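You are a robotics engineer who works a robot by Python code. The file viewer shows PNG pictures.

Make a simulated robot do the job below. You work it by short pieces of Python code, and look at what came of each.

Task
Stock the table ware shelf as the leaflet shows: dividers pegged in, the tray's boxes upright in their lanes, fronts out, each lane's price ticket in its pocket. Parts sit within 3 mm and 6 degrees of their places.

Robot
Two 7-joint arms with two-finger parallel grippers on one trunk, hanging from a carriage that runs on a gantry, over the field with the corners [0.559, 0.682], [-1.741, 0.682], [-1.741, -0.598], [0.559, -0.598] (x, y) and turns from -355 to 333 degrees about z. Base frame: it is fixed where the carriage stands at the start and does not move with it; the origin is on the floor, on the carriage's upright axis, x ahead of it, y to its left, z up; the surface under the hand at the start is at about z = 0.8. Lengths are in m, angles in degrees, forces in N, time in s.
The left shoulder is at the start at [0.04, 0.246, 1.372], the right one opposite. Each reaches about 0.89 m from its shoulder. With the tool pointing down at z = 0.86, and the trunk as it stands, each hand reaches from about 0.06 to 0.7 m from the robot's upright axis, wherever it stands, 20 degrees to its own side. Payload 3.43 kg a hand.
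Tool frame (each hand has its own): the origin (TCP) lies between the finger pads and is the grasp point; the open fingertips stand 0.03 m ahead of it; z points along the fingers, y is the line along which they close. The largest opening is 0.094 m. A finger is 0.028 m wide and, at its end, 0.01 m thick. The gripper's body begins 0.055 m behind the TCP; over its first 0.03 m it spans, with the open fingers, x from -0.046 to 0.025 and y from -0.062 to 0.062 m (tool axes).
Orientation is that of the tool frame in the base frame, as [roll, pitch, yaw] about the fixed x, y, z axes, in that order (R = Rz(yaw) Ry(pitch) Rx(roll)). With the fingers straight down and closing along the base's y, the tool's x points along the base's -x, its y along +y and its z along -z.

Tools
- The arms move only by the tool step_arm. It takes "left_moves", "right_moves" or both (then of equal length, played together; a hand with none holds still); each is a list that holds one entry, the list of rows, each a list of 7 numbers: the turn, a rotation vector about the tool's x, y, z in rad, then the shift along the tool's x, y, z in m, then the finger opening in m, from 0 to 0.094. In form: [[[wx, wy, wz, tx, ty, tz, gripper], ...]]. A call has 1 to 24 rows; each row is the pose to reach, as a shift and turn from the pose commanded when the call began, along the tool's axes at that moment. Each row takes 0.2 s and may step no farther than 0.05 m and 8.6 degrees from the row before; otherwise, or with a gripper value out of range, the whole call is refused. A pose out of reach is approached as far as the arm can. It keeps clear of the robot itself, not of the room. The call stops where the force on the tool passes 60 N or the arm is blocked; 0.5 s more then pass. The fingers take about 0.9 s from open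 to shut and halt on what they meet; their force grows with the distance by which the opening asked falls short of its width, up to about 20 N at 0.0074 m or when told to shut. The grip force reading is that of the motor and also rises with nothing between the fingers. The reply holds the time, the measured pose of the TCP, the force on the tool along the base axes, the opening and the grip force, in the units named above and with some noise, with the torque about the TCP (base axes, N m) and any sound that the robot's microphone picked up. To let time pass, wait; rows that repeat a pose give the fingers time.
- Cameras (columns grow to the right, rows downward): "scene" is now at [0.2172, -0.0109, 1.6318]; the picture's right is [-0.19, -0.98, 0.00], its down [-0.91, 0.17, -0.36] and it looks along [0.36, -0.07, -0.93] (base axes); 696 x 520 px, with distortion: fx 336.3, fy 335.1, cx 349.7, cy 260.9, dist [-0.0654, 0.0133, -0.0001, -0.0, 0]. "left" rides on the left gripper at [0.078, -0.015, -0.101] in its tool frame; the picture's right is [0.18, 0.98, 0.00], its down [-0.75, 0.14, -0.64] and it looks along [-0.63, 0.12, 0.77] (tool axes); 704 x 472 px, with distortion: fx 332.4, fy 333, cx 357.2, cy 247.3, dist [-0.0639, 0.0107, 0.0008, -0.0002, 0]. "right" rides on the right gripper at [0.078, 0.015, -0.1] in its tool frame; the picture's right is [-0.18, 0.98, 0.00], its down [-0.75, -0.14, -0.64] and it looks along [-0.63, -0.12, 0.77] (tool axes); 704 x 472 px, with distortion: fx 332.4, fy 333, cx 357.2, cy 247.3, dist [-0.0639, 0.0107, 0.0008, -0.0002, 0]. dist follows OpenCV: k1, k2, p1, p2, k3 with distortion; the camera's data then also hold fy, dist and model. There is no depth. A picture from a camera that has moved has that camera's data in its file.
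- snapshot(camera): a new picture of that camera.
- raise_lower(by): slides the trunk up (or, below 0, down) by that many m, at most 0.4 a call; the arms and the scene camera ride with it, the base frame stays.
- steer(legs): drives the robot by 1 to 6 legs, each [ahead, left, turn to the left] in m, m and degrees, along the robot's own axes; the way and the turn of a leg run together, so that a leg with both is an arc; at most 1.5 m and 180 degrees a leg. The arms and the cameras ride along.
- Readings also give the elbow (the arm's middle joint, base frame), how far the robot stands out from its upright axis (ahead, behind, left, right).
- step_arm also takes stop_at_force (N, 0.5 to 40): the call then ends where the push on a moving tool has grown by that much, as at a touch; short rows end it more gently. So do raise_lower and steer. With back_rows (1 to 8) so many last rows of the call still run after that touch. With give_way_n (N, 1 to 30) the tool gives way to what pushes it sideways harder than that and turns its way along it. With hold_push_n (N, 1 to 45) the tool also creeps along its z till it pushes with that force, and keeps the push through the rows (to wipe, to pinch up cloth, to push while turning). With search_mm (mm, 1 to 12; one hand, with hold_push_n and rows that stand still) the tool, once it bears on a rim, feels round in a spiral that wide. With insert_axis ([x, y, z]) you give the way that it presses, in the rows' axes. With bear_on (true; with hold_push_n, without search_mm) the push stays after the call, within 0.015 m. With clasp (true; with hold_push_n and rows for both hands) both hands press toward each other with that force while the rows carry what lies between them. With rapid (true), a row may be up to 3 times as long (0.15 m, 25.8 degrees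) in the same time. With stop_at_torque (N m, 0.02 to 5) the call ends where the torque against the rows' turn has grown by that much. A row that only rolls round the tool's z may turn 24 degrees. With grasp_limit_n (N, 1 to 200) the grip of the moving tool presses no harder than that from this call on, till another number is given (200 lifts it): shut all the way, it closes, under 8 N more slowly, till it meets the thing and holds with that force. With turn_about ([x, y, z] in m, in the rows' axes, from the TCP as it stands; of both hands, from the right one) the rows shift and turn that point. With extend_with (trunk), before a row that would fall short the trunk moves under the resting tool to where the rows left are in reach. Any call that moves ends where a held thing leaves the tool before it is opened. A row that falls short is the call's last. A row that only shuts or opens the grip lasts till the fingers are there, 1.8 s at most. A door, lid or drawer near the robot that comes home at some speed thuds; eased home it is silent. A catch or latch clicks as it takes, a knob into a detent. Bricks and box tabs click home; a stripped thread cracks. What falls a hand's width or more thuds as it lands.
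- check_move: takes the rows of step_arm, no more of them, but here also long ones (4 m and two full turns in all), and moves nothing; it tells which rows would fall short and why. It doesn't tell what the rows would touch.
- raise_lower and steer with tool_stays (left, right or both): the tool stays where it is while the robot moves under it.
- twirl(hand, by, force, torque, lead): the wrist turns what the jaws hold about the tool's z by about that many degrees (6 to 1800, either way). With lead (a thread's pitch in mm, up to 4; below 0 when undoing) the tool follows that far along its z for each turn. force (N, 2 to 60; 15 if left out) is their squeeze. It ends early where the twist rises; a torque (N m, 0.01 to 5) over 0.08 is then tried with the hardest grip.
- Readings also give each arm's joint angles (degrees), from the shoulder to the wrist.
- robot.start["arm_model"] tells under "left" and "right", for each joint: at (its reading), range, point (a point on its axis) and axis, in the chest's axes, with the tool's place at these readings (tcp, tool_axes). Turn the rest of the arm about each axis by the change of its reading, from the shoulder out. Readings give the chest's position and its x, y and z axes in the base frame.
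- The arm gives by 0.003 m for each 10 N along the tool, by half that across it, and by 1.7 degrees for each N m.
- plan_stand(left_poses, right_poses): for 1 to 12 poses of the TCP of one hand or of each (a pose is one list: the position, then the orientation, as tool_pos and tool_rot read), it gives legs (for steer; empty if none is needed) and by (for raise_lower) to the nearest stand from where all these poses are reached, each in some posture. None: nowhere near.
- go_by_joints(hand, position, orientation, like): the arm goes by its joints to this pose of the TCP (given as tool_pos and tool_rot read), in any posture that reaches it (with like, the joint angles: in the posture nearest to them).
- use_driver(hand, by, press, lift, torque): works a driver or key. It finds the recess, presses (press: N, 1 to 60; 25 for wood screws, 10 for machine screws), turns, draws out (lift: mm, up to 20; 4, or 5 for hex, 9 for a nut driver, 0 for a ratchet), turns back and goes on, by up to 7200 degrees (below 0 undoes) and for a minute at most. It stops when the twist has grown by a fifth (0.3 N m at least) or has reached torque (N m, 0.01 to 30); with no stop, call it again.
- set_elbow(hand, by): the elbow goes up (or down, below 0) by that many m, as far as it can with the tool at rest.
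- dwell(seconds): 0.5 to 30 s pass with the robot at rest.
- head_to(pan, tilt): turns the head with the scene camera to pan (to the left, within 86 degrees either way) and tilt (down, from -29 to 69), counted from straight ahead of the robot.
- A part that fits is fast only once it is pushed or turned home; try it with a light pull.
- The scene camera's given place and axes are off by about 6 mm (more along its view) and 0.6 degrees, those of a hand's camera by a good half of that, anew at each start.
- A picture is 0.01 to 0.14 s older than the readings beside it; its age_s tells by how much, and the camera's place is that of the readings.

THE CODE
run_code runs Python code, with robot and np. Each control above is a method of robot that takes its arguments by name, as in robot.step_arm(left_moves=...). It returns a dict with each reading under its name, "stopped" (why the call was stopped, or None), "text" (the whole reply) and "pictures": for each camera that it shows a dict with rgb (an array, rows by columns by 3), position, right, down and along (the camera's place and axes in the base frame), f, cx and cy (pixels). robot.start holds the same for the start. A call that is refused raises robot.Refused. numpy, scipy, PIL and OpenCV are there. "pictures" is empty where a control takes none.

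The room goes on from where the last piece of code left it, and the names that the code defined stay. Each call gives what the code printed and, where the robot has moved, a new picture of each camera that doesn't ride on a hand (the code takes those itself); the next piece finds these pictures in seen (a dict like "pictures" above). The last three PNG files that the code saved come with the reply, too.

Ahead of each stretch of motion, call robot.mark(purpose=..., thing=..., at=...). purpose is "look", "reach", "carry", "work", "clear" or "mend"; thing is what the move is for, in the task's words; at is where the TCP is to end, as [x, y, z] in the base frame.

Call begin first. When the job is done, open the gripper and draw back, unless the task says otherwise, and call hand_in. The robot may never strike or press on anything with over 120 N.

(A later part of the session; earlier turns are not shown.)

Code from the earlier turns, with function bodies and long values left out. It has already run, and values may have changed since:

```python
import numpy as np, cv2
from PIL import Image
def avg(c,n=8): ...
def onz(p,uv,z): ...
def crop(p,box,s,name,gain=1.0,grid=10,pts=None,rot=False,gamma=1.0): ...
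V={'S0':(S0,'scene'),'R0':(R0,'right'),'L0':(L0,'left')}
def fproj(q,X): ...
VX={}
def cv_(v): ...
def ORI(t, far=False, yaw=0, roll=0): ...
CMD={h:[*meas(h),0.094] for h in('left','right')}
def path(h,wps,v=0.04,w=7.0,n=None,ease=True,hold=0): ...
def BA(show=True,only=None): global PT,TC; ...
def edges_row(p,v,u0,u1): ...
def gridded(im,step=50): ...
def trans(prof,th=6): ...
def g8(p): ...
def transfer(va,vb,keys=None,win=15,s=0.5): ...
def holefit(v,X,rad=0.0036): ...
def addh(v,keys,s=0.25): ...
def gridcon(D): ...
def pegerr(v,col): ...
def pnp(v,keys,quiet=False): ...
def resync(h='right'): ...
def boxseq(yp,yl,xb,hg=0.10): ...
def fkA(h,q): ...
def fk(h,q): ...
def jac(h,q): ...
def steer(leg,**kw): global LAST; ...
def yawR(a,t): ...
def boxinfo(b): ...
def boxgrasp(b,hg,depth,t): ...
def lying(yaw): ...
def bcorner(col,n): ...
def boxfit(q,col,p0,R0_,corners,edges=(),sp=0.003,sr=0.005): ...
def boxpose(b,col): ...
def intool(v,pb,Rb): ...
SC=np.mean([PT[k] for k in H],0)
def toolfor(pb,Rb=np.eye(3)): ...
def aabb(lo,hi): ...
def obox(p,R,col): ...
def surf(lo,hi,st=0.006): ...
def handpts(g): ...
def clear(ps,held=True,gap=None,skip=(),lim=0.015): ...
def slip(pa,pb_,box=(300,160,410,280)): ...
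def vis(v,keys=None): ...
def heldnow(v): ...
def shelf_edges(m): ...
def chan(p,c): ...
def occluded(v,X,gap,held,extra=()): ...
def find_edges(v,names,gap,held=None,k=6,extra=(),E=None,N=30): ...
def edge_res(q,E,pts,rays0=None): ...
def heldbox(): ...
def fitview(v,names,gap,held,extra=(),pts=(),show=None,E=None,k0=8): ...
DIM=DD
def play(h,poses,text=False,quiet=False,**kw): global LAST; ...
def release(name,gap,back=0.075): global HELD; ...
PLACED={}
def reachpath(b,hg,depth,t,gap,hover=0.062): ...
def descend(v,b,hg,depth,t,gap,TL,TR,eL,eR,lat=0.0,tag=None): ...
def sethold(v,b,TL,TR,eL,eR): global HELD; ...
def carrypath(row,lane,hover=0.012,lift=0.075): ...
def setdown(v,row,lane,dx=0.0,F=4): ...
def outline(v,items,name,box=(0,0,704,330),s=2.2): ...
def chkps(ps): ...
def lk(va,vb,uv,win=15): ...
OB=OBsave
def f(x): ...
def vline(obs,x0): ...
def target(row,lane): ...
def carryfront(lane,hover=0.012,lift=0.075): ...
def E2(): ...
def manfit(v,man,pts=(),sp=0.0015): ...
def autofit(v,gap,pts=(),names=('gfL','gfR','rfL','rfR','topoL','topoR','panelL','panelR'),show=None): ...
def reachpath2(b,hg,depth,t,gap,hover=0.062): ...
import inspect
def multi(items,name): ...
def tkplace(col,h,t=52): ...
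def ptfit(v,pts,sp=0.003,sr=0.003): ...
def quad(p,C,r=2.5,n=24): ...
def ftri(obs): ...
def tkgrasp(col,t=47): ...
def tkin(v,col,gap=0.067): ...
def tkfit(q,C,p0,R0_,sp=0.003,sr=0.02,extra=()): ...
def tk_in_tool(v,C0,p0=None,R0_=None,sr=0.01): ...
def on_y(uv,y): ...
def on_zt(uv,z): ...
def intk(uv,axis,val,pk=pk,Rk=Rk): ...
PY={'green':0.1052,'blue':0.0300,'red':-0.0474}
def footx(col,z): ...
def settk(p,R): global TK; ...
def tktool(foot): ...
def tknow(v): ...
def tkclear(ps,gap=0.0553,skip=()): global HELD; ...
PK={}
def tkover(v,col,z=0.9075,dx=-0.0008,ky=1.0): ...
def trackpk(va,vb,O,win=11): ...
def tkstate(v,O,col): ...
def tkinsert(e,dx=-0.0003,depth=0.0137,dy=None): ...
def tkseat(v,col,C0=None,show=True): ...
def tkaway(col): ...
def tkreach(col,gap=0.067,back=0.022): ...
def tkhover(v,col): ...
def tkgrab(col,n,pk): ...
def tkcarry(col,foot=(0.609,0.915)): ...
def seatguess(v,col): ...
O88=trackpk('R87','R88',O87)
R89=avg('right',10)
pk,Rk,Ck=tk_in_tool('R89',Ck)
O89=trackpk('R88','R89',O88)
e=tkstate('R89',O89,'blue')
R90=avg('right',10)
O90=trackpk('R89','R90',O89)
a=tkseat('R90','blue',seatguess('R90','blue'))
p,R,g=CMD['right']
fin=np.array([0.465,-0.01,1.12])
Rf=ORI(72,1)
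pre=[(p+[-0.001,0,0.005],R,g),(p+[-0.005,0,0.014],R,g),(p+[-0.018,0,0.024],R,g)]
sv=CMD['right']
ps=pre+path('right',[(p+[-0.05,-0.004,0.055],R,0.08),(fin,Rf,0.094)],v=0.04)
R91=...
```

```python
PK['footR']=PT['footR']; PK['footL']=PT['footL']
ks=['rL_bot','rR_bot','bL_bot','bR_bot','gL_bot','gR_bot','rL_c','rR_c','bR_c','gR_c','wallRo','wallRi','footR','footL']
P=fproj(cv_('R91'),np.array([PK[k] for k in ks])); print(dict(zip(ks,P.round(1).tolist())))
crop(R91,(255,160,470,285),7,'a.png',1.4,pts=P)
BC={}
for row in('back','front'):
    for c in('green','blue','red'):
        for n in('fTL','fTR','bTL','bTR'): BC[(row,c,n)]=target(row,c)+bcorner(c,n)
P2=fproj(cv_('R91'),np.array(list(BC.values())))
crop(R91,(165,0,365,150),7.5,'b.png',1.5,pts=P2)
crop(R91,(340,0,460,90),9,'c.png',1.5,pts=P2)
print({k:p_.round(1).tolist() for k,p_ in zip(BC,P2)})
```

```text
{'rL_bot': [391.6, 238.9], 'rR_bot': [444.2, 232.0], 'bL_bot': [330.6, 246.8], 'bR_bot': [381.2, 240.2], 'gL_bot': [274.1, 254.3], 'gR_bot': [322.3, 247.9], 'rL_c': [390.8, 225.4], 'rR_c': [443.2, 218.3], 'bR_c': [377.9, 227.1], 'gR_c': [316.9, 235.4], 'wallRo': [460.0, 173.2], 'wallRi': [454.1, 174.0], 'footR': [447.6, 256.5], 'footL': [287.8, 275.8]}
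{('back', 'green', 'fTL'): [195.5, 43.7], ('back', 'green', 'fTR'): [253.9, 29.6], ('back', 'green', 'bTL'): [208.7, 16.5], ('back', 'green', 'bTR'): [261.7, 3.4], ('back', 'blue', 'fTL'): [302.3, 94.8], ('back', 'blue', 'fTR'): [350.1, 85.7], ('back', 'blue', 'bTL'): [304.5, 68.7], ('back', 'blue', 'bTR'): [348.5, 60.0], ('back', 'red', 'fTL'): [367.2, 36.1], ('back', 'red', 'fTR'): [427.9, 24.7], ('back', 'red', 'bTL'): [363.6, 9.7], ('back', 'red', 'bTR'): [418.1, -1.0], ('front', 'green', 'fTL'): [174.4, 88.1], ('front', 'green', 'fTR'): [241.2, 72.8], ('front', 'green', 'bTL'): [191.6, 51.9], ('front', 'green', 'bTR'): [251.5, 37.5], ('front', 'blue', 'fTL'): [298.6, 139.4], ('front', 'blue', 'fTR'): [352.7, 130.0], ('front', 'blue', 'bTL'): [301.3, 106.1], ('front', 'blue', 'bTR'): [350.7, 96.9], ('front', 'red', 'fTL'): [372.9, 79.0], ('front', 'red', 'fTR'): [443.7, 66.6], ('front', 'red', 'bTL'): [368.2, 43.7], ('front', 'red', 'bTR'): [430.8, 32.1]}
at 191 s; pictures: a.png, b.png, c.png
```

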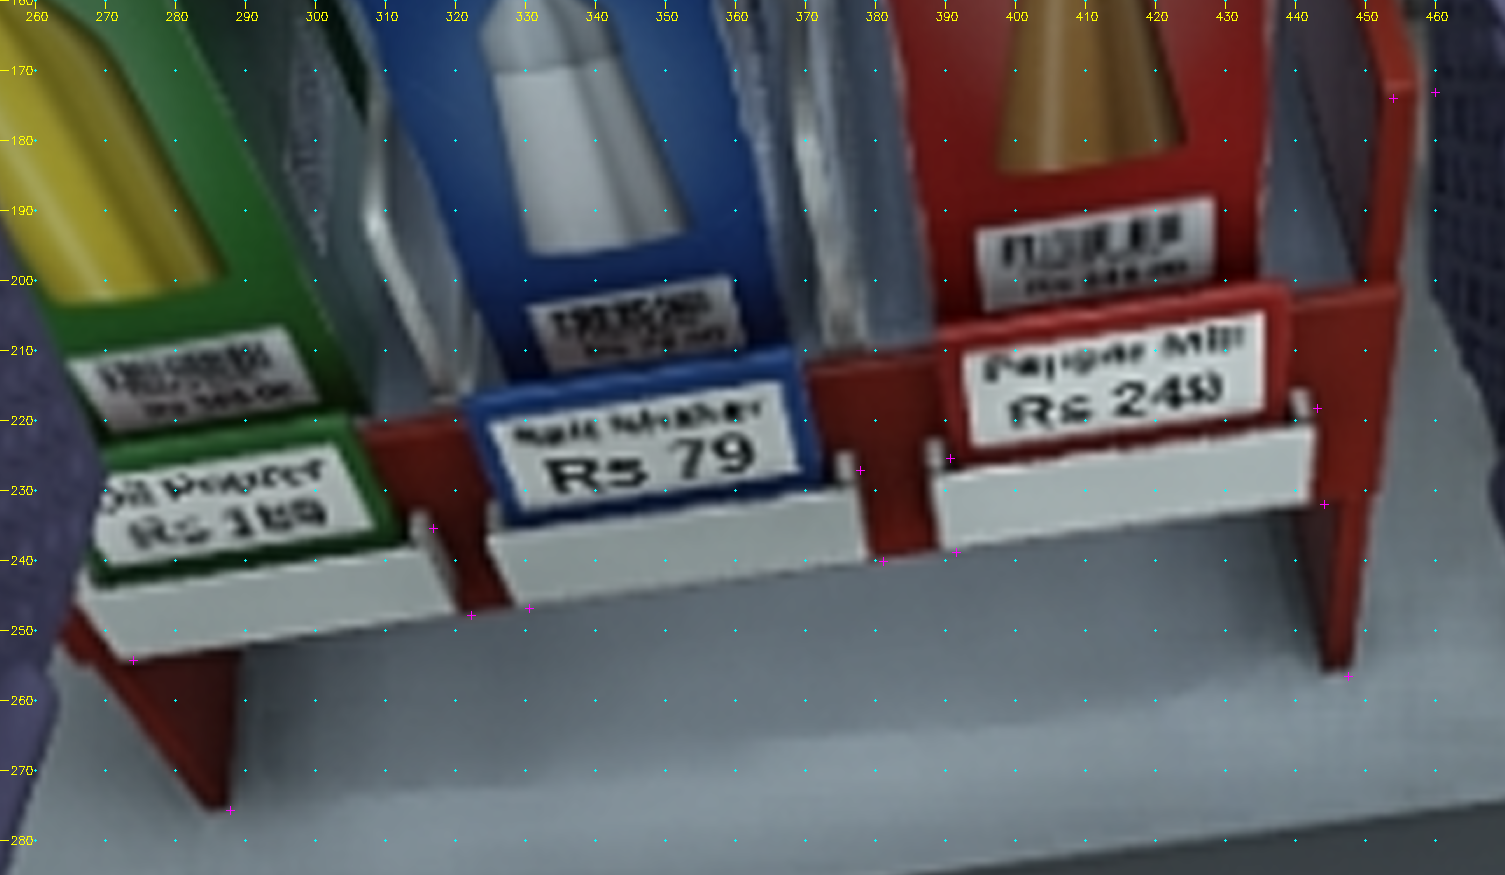

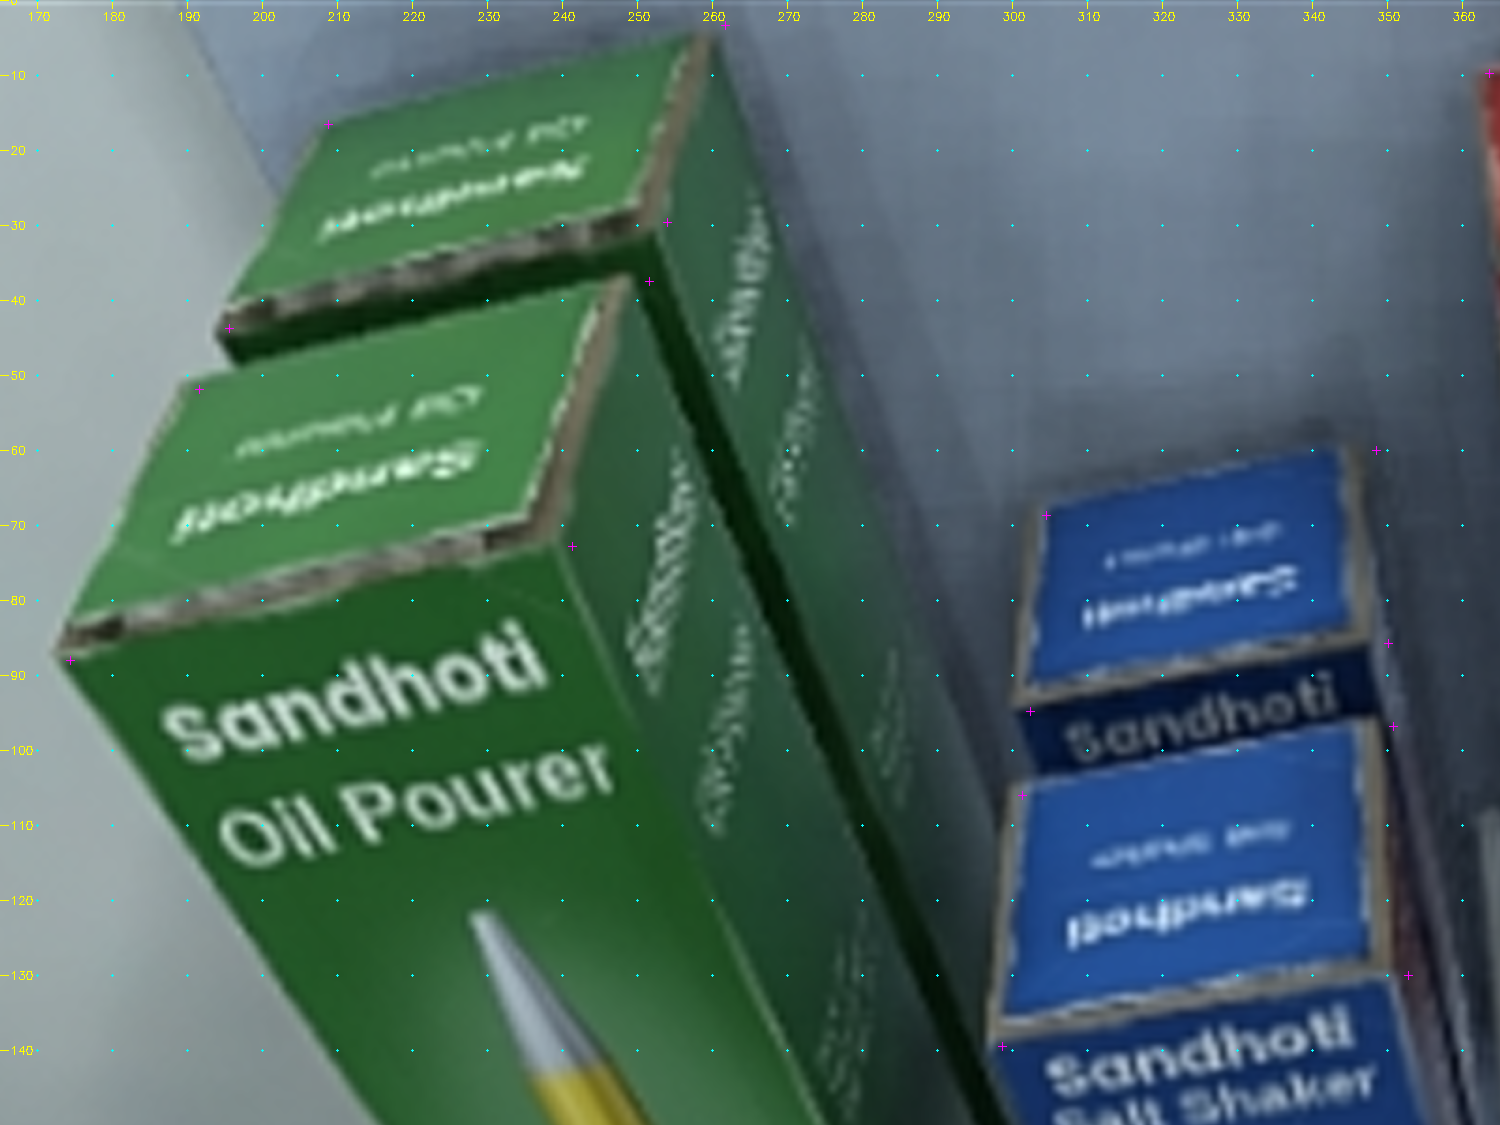

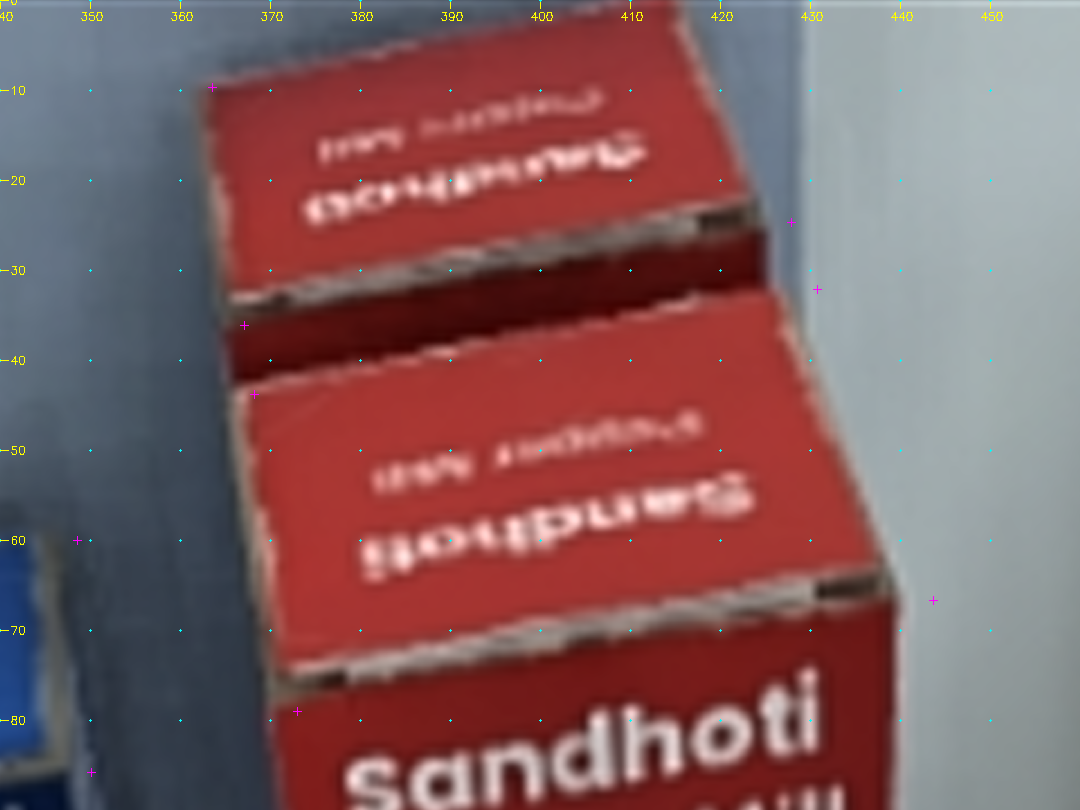

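```python
O91={'rL_bot':(389.6,238.6),'rR_bot':(442,231.6),'bL_bot':(328.6,246.7),'bR_bot':(379,240),'gL_bot':(272.2,254.3),'gR_bot':(320.3,247.6),'rL_c':(388.5,224.7),'rR_c':(441,217.8),'bR_c':(375.7,226.4),'gR_c':(314.9,235),'wallRo':(457.3,172),'wallRi':(452.3,172.8),'footR':(445.7,255.8),'footL':(286,275.5)}
pts=[(PK[k],uv,0.5 if k[0] in'rbg' else 0.8) for k,uv in O91.items()]
ptfit('R91',pts,sr=0.002); autofit('R91',0.0933,pts=pts,names=('panelL','panelR')); q=cv_('R91')
M={('back','green'):{'fTL':(193.7,44.7),'fTR':(252.3,30.6),'bTR':(260,4.3)},('front','green'):{'fTL':(172,87.8),'fTR':(239.2,72.2),'bTR':(249,36.6)},
('back','blue'):{'fTL':(300.2,94.3),'fTR':(348,85.7),'bTL':(302.5,68.3),'bTR':(346,59.6)},('front','blue'):{'fTL':(296.6,139),'fTR':(350.5,130),'bTL':(299.4,104.8),'bTR':(349,95.6)},
('back','red'):{'fTL':(364.7,36),'fTR':(425,25.2),'bTL':(361.7,10)},('front','red'):{'fTL':(369.7,78.4),'fTR':(439.7,66.2),'bTL':(365.6,43.4),'bTR':(426.5,32)}}
for (row,c),o in M.items():
    E=np.array([onz(q,[uv],BC[(row,c,n)][2])[0]-BC[(row,c,n)] for n,uv in o.items()])[:,:2]*1000
    a_,b_=[onz(q,[o[n]],BC[(row,c,n)][2])[0] for n in('fTL','fTR')]
    print(row,c,'mean err mm',E.mean(0).round(1),'yaw %.1f'%np.degrees(np.arctan2(b_[0]-a_[0],a_[1]-b_[1])),E.round(1).tolist())
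for c in('blue','red'): tkseat('R91',c,seatguess('R91',c))
print(seatguess('R91','green').round(1))
# best pictures of the leaflet's plan
X_=PT['lfg1']; out=[]
for v in V:
    qq=cv_(v); d=(X_-qq['position'])@qq['along']; uv=fproj(qq,X_[None])[0]
    if d>0 and 0<uv[0]<690 and 0<uv[1]<460: out.append((round(d,2),v,uv.round(0).tolist()))
print(sorted(out)[:12])
```

```text
ptfit R91 [0.01 0.02 0.06] [-0.5 -2.2 -0.9] sd [0.9 0.8 0.9] res [-0.  -0.4  0.3 -0.2 -0.1 -0.5  0.3 -0.4 -0.3 -0.7 -0.1 -0.1  0.3  0.4
  0.1  0.   0.1  0.5 -0.3  0.1  0.3  0.6 -0.9  0.7  0.3  0.4  0.1  0.1]
fit R91 [0.01 0.06 0.06] [-0.5 -2.  -0.7] sd [0.7 0.9 0.8] {'panelL': (5, 0.0), 'panelR': (5, -0.0)}
back green mean err mm [-3.8 -1.9] yaw -0.2 [[-3.6, -2.0], [-3.8, -1.9], [-4.1, -1.7]]
front green mean err mm [-0.2 -0.8] yaw 0.2 [[-0.7, -1.0], [-0.4, -1.1], [0.5, -0.4]]
back blue mean err mm [-0.3 -0.3] yaw -1.1 [[-0.0, -0.5], [-1.0, -0.5], [-0.1, -0.5], [-0.1, 0.1]]
front blue mean err mm [ 0.2 -0.7] yaw -0.8 [[-0.3, -0.8], [-1.0, -0.5], [1.1, -0.6], [0.9, -1.0]]
back red mean err mm [-1.9 -0.2] yaw -1.2 [[-1.1, -0.3], [-2.2, 0.3], [-2.3, -0.7]]
front red mean err mm [-0.4  0.4] yaw -0.2 [[-0.2, 0.0], [-0.4, 0.6], [-0.7, -0.3], [-0.6, 1.2]]
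tkfit [-0.03  0.95 -0.3 ] [-0.7  0.6 -0.8] sd [0.55 0.72 0.54] [1.1 0.3 1.4] res [ 0.  -0.  -0.   0.1  0.  -0.1 -0.   0.1] []
blue top [0.6196 0.0306 0.9362] foot [0.617  0.0306 0.8842] rpy [-0.   3.  -0.4]
tkfit [-0.42  0.99 -0.92] [-1.4  0.6  0.2] sd [0.54 0.7  0.53] [1.1 0.2 1.3] res [-0.1 -0.1  0.1  0.1 -0.1 -0.1  0.1  0.1] []
red top [ 0.6189 -0.0468  0.9372] foot [ 0.6162 -0.0471  0.8853] rpy [-0.4  3.  -1. ]
[[263.6 229.5]
 [302.7 223.8]
 [308.7 235.9]
 [271.3 241.1]]
[(np.float64(0.29), 'R13', [345.0, 397.0]), (np.float64(0.29), 'R14', [344.0, 397.0]), (np.float64(0.3), 'R3', [277.0, 401.0]), (np.float64(0.3), 'R4', [280.0, 400.0]), (np.float64(0.32), 'R5', [283.0, 366.0]), (np.float64(0.33), 'R12', [343.0, 337.0]), (np.float64(0.34), 'R2', [288.0, 341.0]), (np.float64(0.38), 'R7', [112.0, 194.0]), (np.float64(0.44), 'R1', [301.0, 251.0]), (np.float64(0.46), 'R6', [273.0, 247.0]), (np.float64(0.59), 'R0', [311.0, 202.0]), (np.float64(0.71), 'S24', [582.0, 110.0])]
at 191 s; pictures: none, as the robot has not moved
```

```python
pg,Rg_=PLACED['green_back']
for v in V:
    if v[0]=='R' and 36<=int(v[1:])<=64:
        qq=cv_(v); P=fproj(qq,np.array([pg+Rg_@bcorner('green',n) for n in('fTL','fTR','bTR','fBL','fBR')]+[PT['F1']]))
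        print(v,qq['position'].round(3),V[v][0]['reading']['right_finger_gap'],v in VX,P.round(0).tolist())
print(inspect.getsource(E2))
```

```text
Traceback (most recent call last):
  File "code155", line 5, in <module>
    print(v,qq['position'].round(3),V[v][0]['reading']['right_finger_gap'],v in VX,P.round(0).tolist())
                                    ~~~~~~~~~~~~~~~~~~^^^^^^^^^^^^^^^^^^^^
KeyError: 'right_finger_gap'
at 191 s; pictures: none, as the robot has not moved
```

```python
for v in V:
    if v[0]=='R' and 36<=int(v[1:])<=64:
        qq=cv_(v); P=fproj(qq,np.array([pg+Rg_@bcorner('green',n) for n in('fTL','fTR','bTR','fBL','fBR')]+[PT['F1']]))
        if (P[0]>-20).all() and P[0,0]<720: print(v,qq['position'].round(3),v in VX,P.round(0).astype(int).tolist())
```

```text
R36 [ 0.538 -0.059  1.14 ] True [[14, 149], [101, 127], [153, 95], [186, 350], [245, 344], [206, 395]]
R41 [0.613 0.093 1.15 ] True [[250, 184], [439, 151], [414, 96], [363, 434], [448, 427], [424, 509]]
R42 [0.612 0.091 1.137] True [[225, 145], [427, 107], [403, 64], [352, 425], [440, 418], [414, 502]]
R43 [0.614 0.093 1.138] True [[228, 147], [431, 110], [405, 65], [353, 426], [441, 419], [416, 503]]
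R44 [0.536 0.092 1.145] True [[281, 96], [399, 73], [389, 52], [354, 334], [422, 326], [401, 379]]
R45 [0.567 0.221 0.999] False [[210, 283], [114, 288], [164, 337], [-795, 2640], [-2512, 3758], [-264393, 303105]]
R46 [0.57  0.221 0.936] False [[233, 206], [154, 212], [189, 266], [85, 630], [-101, 636], [-340, 741]]
R47 [0.57  0.221 0.936] False [[234, 206], [154, 212], [189, 266], [85, 628], [-100, 634], [-334, 736]]
R48 [0.553 0.014 1.119] True [[58, 38], [184, 1], [224, -20], [248, 304], [317, 296], [283, 352]]
R49 [0.552 0.019 1.107] True [[46, 0], [179, -42], [223, -53], [248, 293], [320, 284], [284, 342]]
R50 [0.553 0.016 1.107] True [[39, 1], [172, -41], [218, -52], [245, 294], [316, 285], [280, 342]]
R51 [0.476 0.016 1.115] True [[144, -9], [237, -35], [258, -44], [266, 231], [324, 223], [297, 262]]
R52 [0.575 0.039 1.009] False [[590, 302], [470, 312], [459, 373], [263180925, 358235149], [2941822, 8537885], [-17907, -30638]]
R53 [0.575 0.038 0.948] False [[536, 224], [443, 232], [439, 294], [1215, 1097], [654, 878], [2502, 2629]]
R54 [0.575 0.039 0.948] False [[535, 224], [443, 232], [438, 294], [1206, 1090], [652, 877], [2452, 2581]]
R55 [0.539 0.091 1.152] True [[286, 112], [402, 90], [392, 65], [358, 340], [425, 333], [404, 386]]
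R56 [0.543 0.094 1.138] True [[279, 82], [405, 57], [394, 38], [357, 334], [427, 327], [406, 382]]
R57 [0.543 0.091 1.138] True [[275, 83], [400, 57], [390, 39], [355, 335], [425, 327], [404, 382]]
R58 [0.468 0.092 1.144] True [[303, 64], [390, 46], [384, 34], [357, 274], [414, 266], [396, 304]]
R59 [0.576 0.116 1.011] False [[440, 314], [322, 326], [344, 383], [5341103, 21554485], [-116083, 1051793], [2149, -62784]]
R60 [0.582 0.115 0.949] False [[420, 225], [328, 237], [345, 298], [585, 916], [257, 867], [290, 1447]]
R61 [0.582 0.115 0.948] False [[421, 225], [328, 237], [345, 298], [586, 914], [259, 866], [295, 1437]]
R62 [ 0.541 -0.061  1.148] True [[20, 166], [105, 145], [156, 111], [189, 358], [247, 353], [208, 404]]
R63 [ 0.542 -0.061  1.135] True [[3, 144], [91, 121], [147, 90], [182, 350], [242, 345], [201, 397]]
R64 [ 0.467 -0.062  1.141] False [[94, 111], [163, 93], [195, 74], [212, 292], [262, 285], [230, 322]]
at 191 s; pictures: none, as the robot has not moved
```

```python
ims=[]
for v,box,s in(('R51',(245,205,345,275),9),('R49',(225,265,335,350),8),('R48',(225,275,335,360),8)):
    P=fproj(cv_(v),np.array([target('back','green')+bcorner('green',n) for n in('fBL','fBR')]+[PT['F1']])); print(v,P.round(1))
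    crop(V[v][0],box,s,v+'.png',1.7,pts=P)
```

```text
R51 [[265.9 231.1]
 [323.9 222.3]
 [296.6 261.8]]
R49 [[247.9 293. ]
 [319.1 283.8]
 [284.3 341.6]]
R48 [[248.1 303.7]
 [317.1 295.2]
 [283.4 352.1]]
at 191 s; pictures: R51.png, R49.png, R48.png
```

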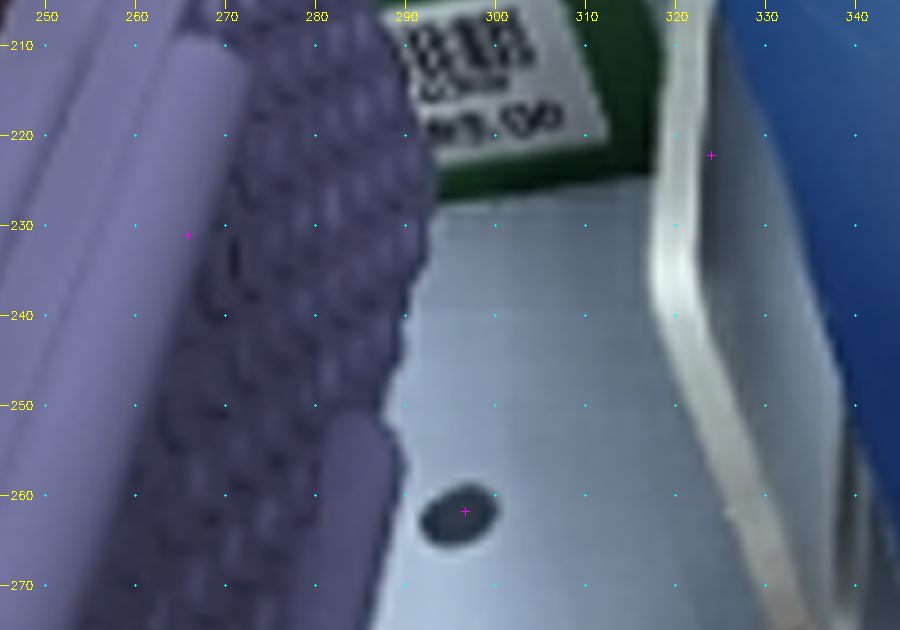

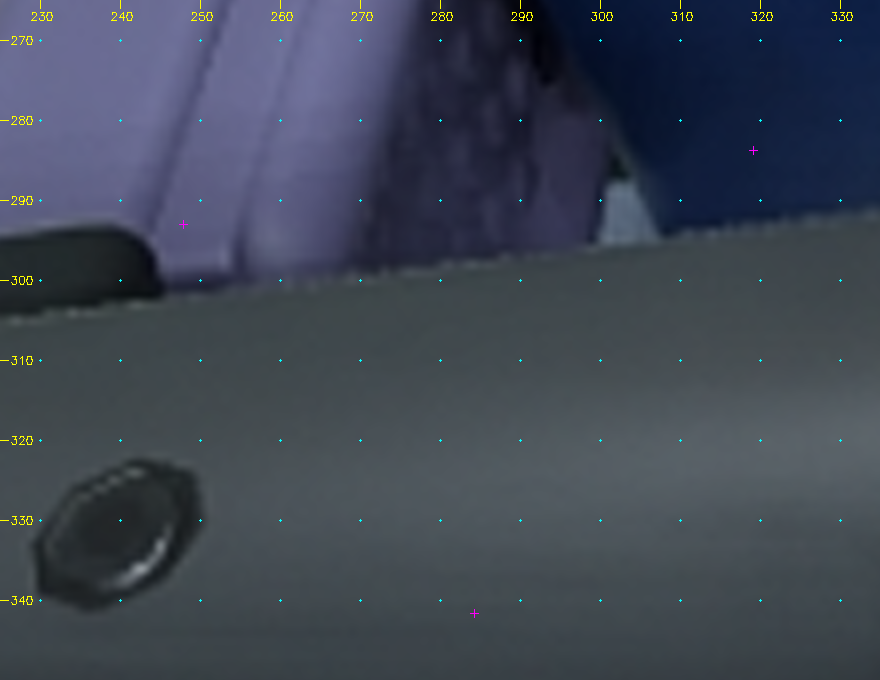

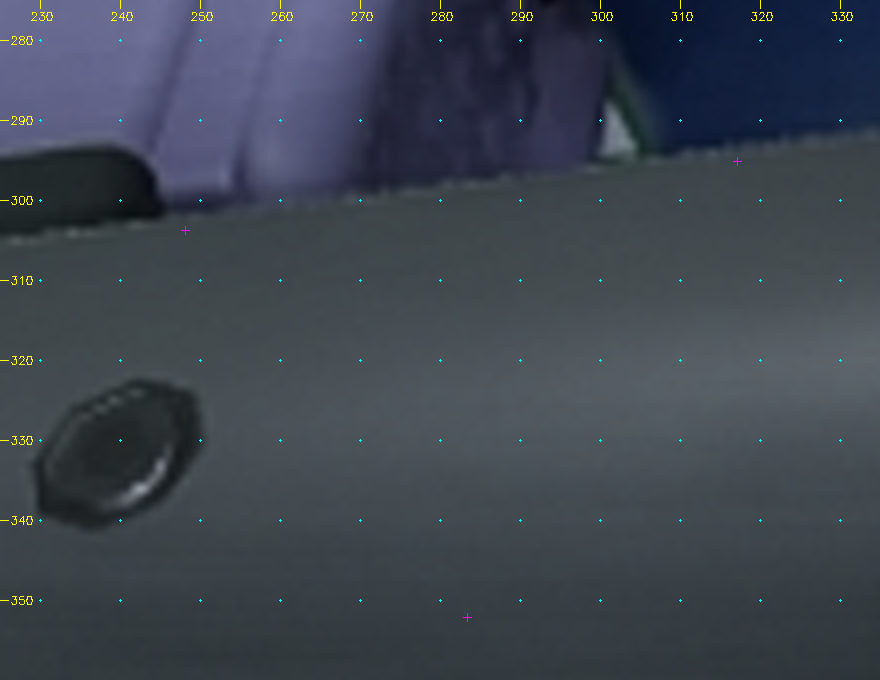

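```python
q=cv_('R51'); print('hole',(onz(q,[(295.8,262.3)],SC[2])[0]-PT['F1']).round(4),'edge',onz(q,[(295,227.4),(316,224.5)],SC[2]).round(4),'target front face',target('back','green')[0]-DIM['green'][0]/2)
q=cv_('R83'); P=fproj(q,np.array([target('front',c)+bcorner(c,n) for c in('green','blue','red') for n in('fBL','fBR')]))
crop(V['R83'][0],(300,85,690,165),4,'a.png',1.9,pts=P,grid=20); print(P.round(1))
v='R64'; autofit(v,0.067,names=('panelL','panelR'))
P=fproj(cv_(v),np.array([target(r_,'green')+bcorner('green',n) for r_ in('front','back') for n in('fTL','fTR','bTR')]+[target(r_,'red')+bcorner('red',n) for r_ in('front','back') for n in('fTL','fTR')])); print(P.round(1))
crop(V[v][0],(10,60,220,170),7,'b.png',1.6,pts=P); crop(V[v][0],(280,60,420,155),8,'c.png',1.6,pts=P)
```

```text
hole [-0.0005  0.0007  0.    ] edge [[0.7005 0.1044 0.9193]
 [0.7002 0.0845 0.9193]] target front face 0.7016009759267153
[[314.4 153.4]
 [406.1 138.3]
 [442.5 128.8]
 [529.1 115.8]
 [572.2 113.9]
 [666.6 100.8]]
fit R64 [-0.    0.03 -0.03] [-0.4 -0.4  0. ] sd [0.5 0.6 1.5] {'panelL': (9, 0.0), 'panelR': (35, -0.0)}
[[ 17.4 151.5]
 [102.5 130.4]
 [153.7  98.9]
 [ 94.7 110.1]
 [164.   92.7]
 [195.4  74. ]
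 [294.4 140.7]
 [400.3 121.7]
 [310.1 101.1]
 [389.5  85.9]]
at 191 s; pictures: a.png, b.png, c.png
```

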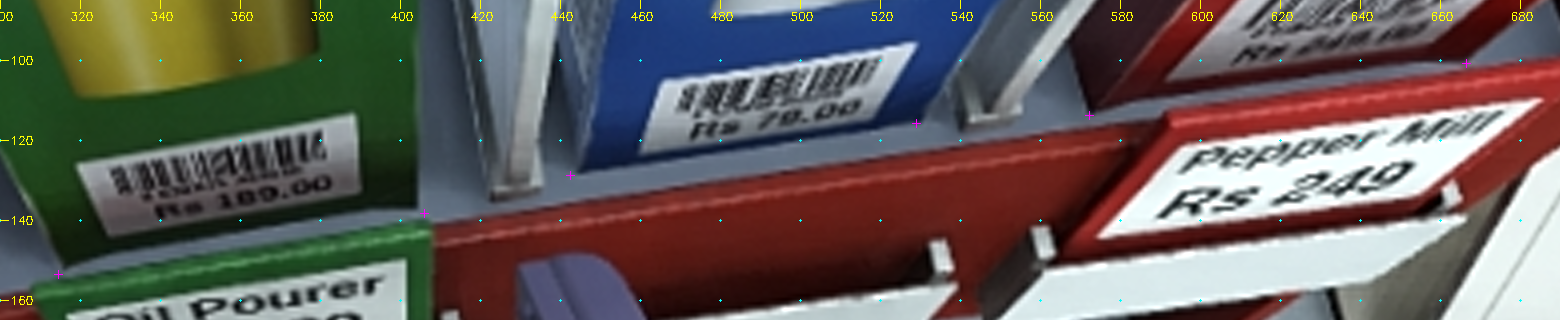

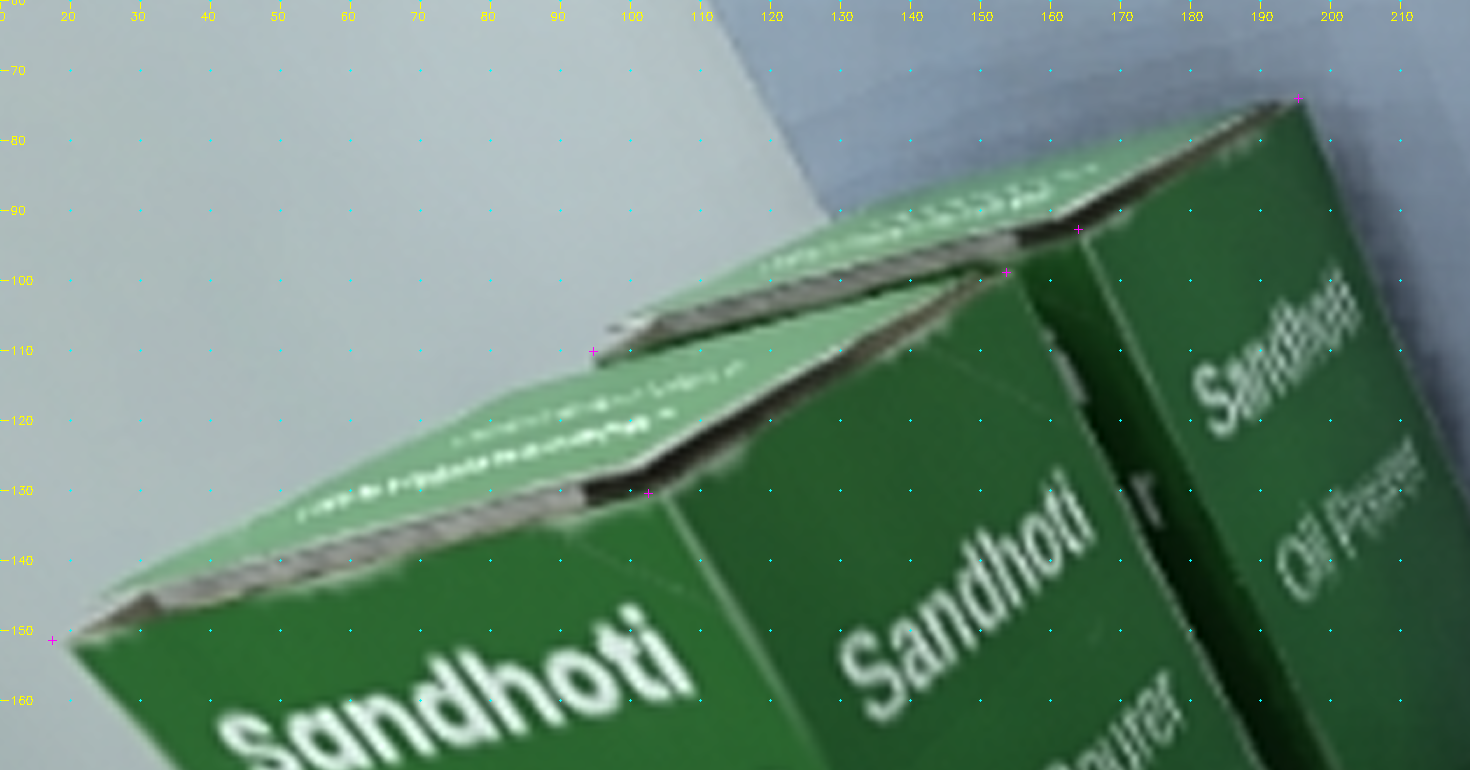

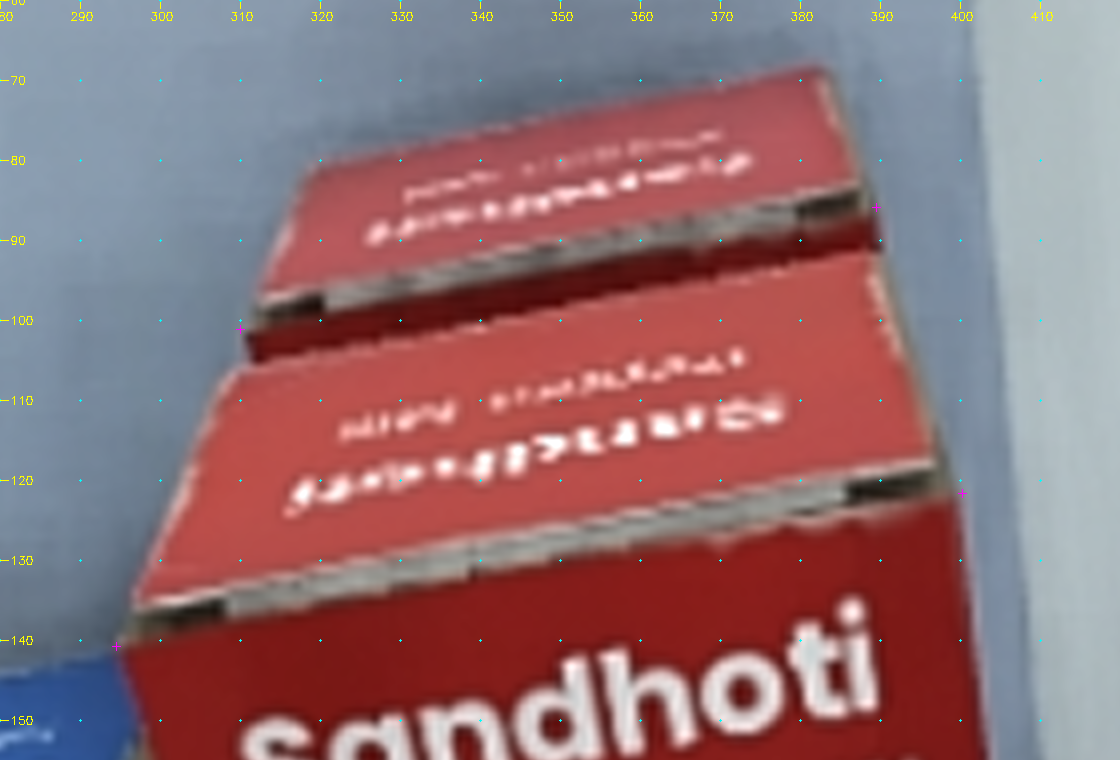

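```python
for n,o in(('fTL',[('R64',(95,111)),('R91',(193.7,44.7)),('R56',(281.3,83.5)),('R62',(20,168.3))]),('fTR',[('R64',(164,93.8)),('R91',(252.3,30.6)),('R56',(408.7,58)),('R62',(106.5,147.5))]),('bTR',[('R64',(196,74.5)),('R91',(260,4.3)),('R62',(157,111.5))])):
    X_,e_=ftri([(cv_(v),np.array(uv)) for v,uv in o]); print(n,((X_-BC[('back','green',n)])*1000).round(1),round(e_,1))
# rectify the plan on the leaflet's plane
A=np.array([PT[k] for k in('lfNL','lfFL','lfBL','lfg1','lfg2','lfb')]); c0=A.mean(0); nrm=np.linalg.svd(A-c0)[2][2]; ex=np.array([0,-1.,0]); ex-=nrm*(ex@nrm); ex/=np.linalg.norm(ex); ey=np.cross(nrm,ex); ey*=np.sign(ey[2])
def rect(v,s=8000):
    gx,gy=np.meshgrid(np.arange(-0.012,0.160,1/s),np.arange(0.085,-0.015,-1/s)); W=PT['lfNL']+gx[...,None]*ex+(gy[...,None]-0.005)*ey
    uv=fproj(cv_(v),W.reshape(-1,3)).reshape(*gx.shape,2).astype(np.float32); return cv2.remap(V[v][0]['rgb'].astype(np.float32),uv[...,0],uv[...,1],cv2.INTER_CUBIC)
for v,n in(('R7','a.png'),('R84','b.png'),('R1','c.png')):
    im=rect(v); Image.fromarray(np.clip(im*255/np.percentile(im,98),0,255).astype(np.uint8)).save(n)
```

```text
fTL [-2.1 -0.8 -0.5] 0.7
fTR [-2.2 -0.9 -0.4] 0.6
bTR [-3.  -1.6 -0.1] 0.3
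at 191 s; pictures: a.png, b.png, c.png
```

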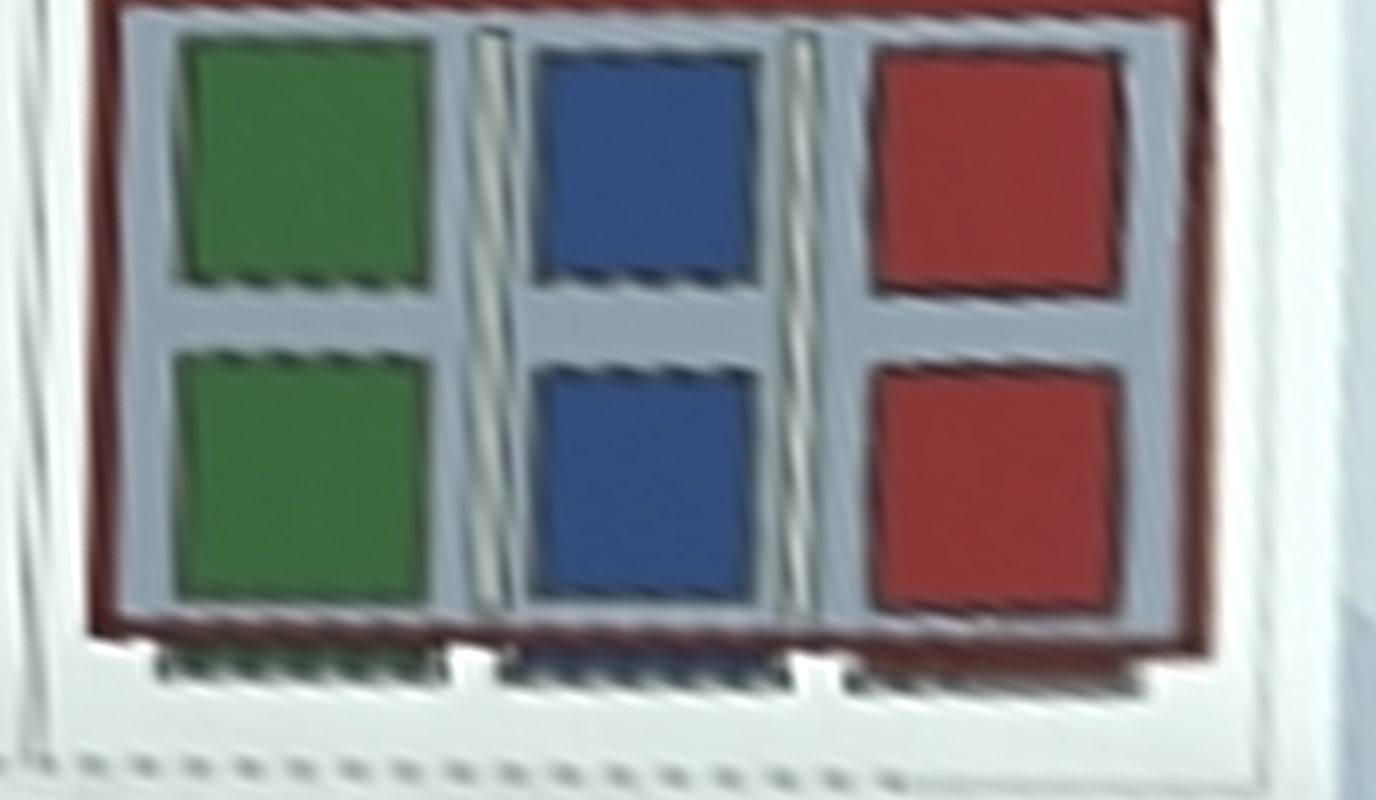

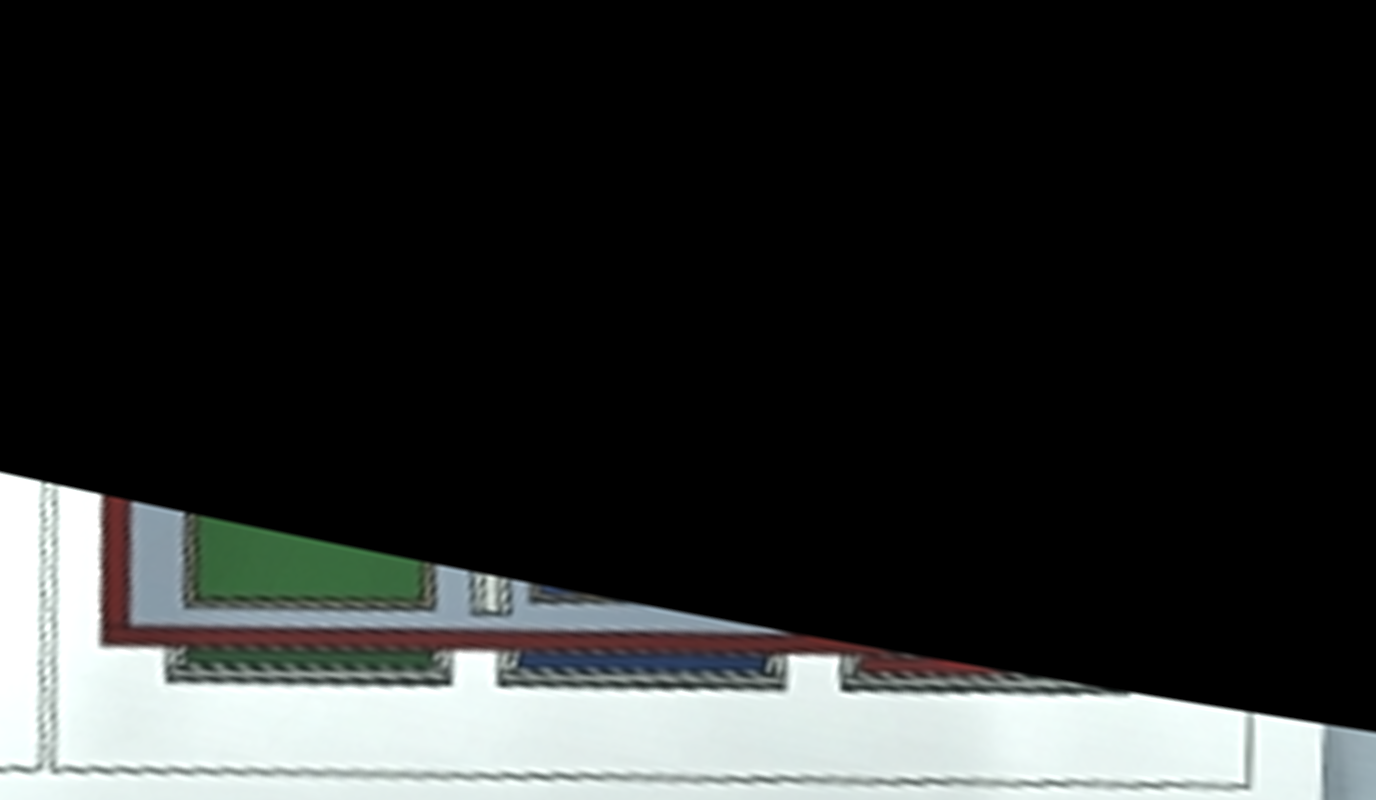

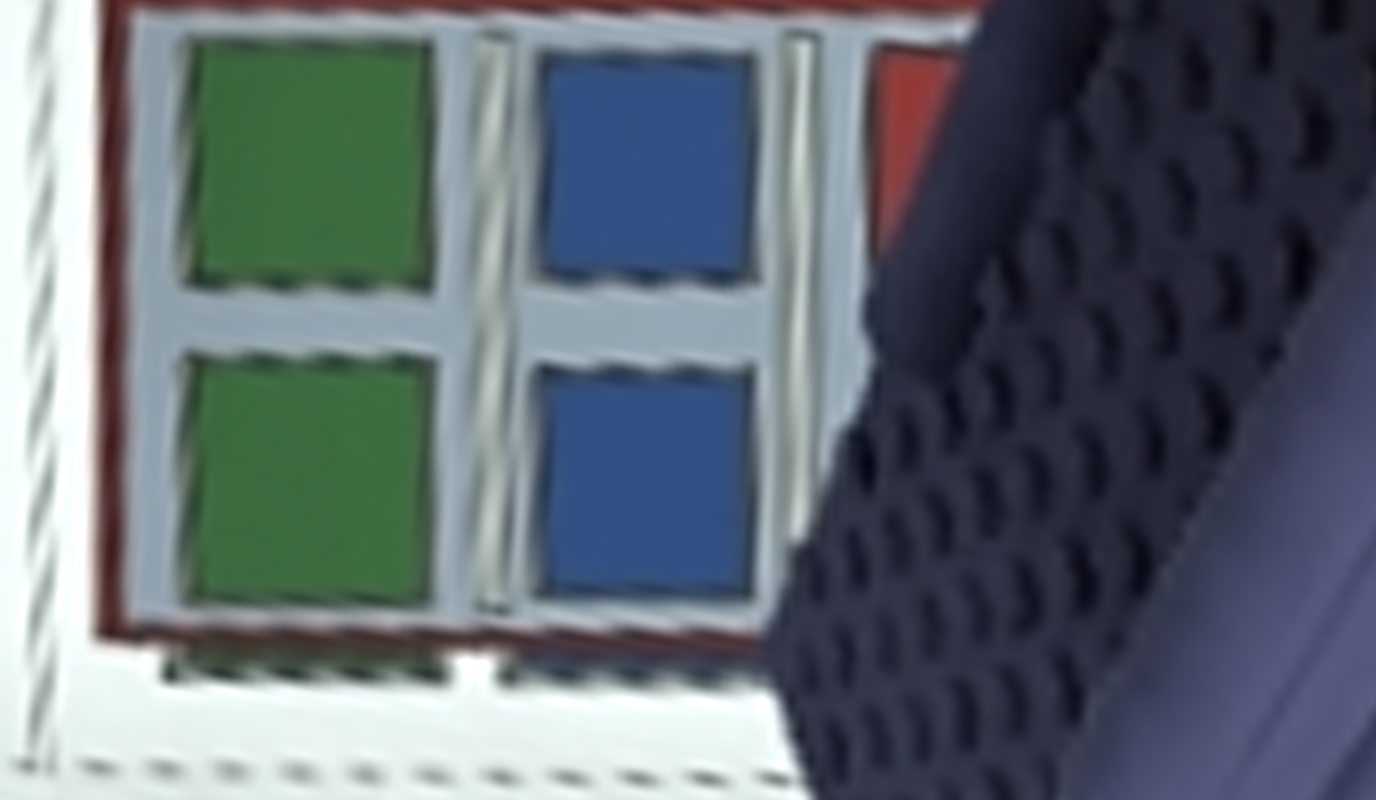

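```python
for v,uv,c in(('R74',[(301.5,184),(406.5,167)],'red'),('R83',[(572.5,113),(663,100.5)],'red'),('R82',[(305,184.3),(410,167.3)],'green'),('R90',[(308.5,178),(405.5,163)],'blue')):
    W=onz(cv_(v),uv,SC[2]); print(v,c,W[:,:2].round(4).tolist(),'centre y - pocket y mm %.1f'%((W[:,1].mean()-PY[c])*1000),'face x %.4f'%W[:,0].mean())
for k,oo in(('back red',{'fTL':[('R63',(293.5,133)),('R64',(310.5,101.3)),('R91',(364.7,36)),('R56',(622,82.7)),('R58',(544.5,63.3))],'fTR':[('R63',(404.7,113.3)),('R64',(389.3,86.5)),('R91',(425,25.2)),('R58',(631,51))]}),('front red',{'fTL':[('R64',(294.7,140.3)),('R91',(369.7,78.4))],'fTR':[('R64',(399,122.3)),('R91',(439.7,66.2))]})):
    W=np.array([ftri([(cv_(v),np.array(uv)) for v,uv in o])[0] for o in oo.values()]); print(k,W.round(4).tolist(),'centre y - pocket y mm %.1f'%((W[:,1].mean()-PY['red'])*1000))
```

```text
R74 red [[0.6312, -0.0187], [0.6313, -0.0723]] centre y - pocket y mm 1.9 face x 0.6313
R83 red [[0.6318, -0.0195], [0.6318, -0.0715]] centre y - pocket y mm 1.9 face x 0.6318
R82 green [[0.632, 0.132], [0.6324, 0.0782]] centre y - pocket y mm -0.1 face x 0.6322
R90 blue [[0.6339, 0.0544], [0.6338, 0.0046]] centre y - pocket y mm -0.5 face x 0.6339
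back red [[0.7004, -0.0194, 1.0826], [0.6987, -0.0732, 1.0828]] centre y - pocket y mm 1.1
front red [[0.6312, -0.0193, 1.0829], [0.631, -0.0728, 1.0827]] centre y - pocket y mm 1.3
at 191 s; pictures: none, as the robot has not moved
```

Request:
hand_in()

```text
Handed in.
```

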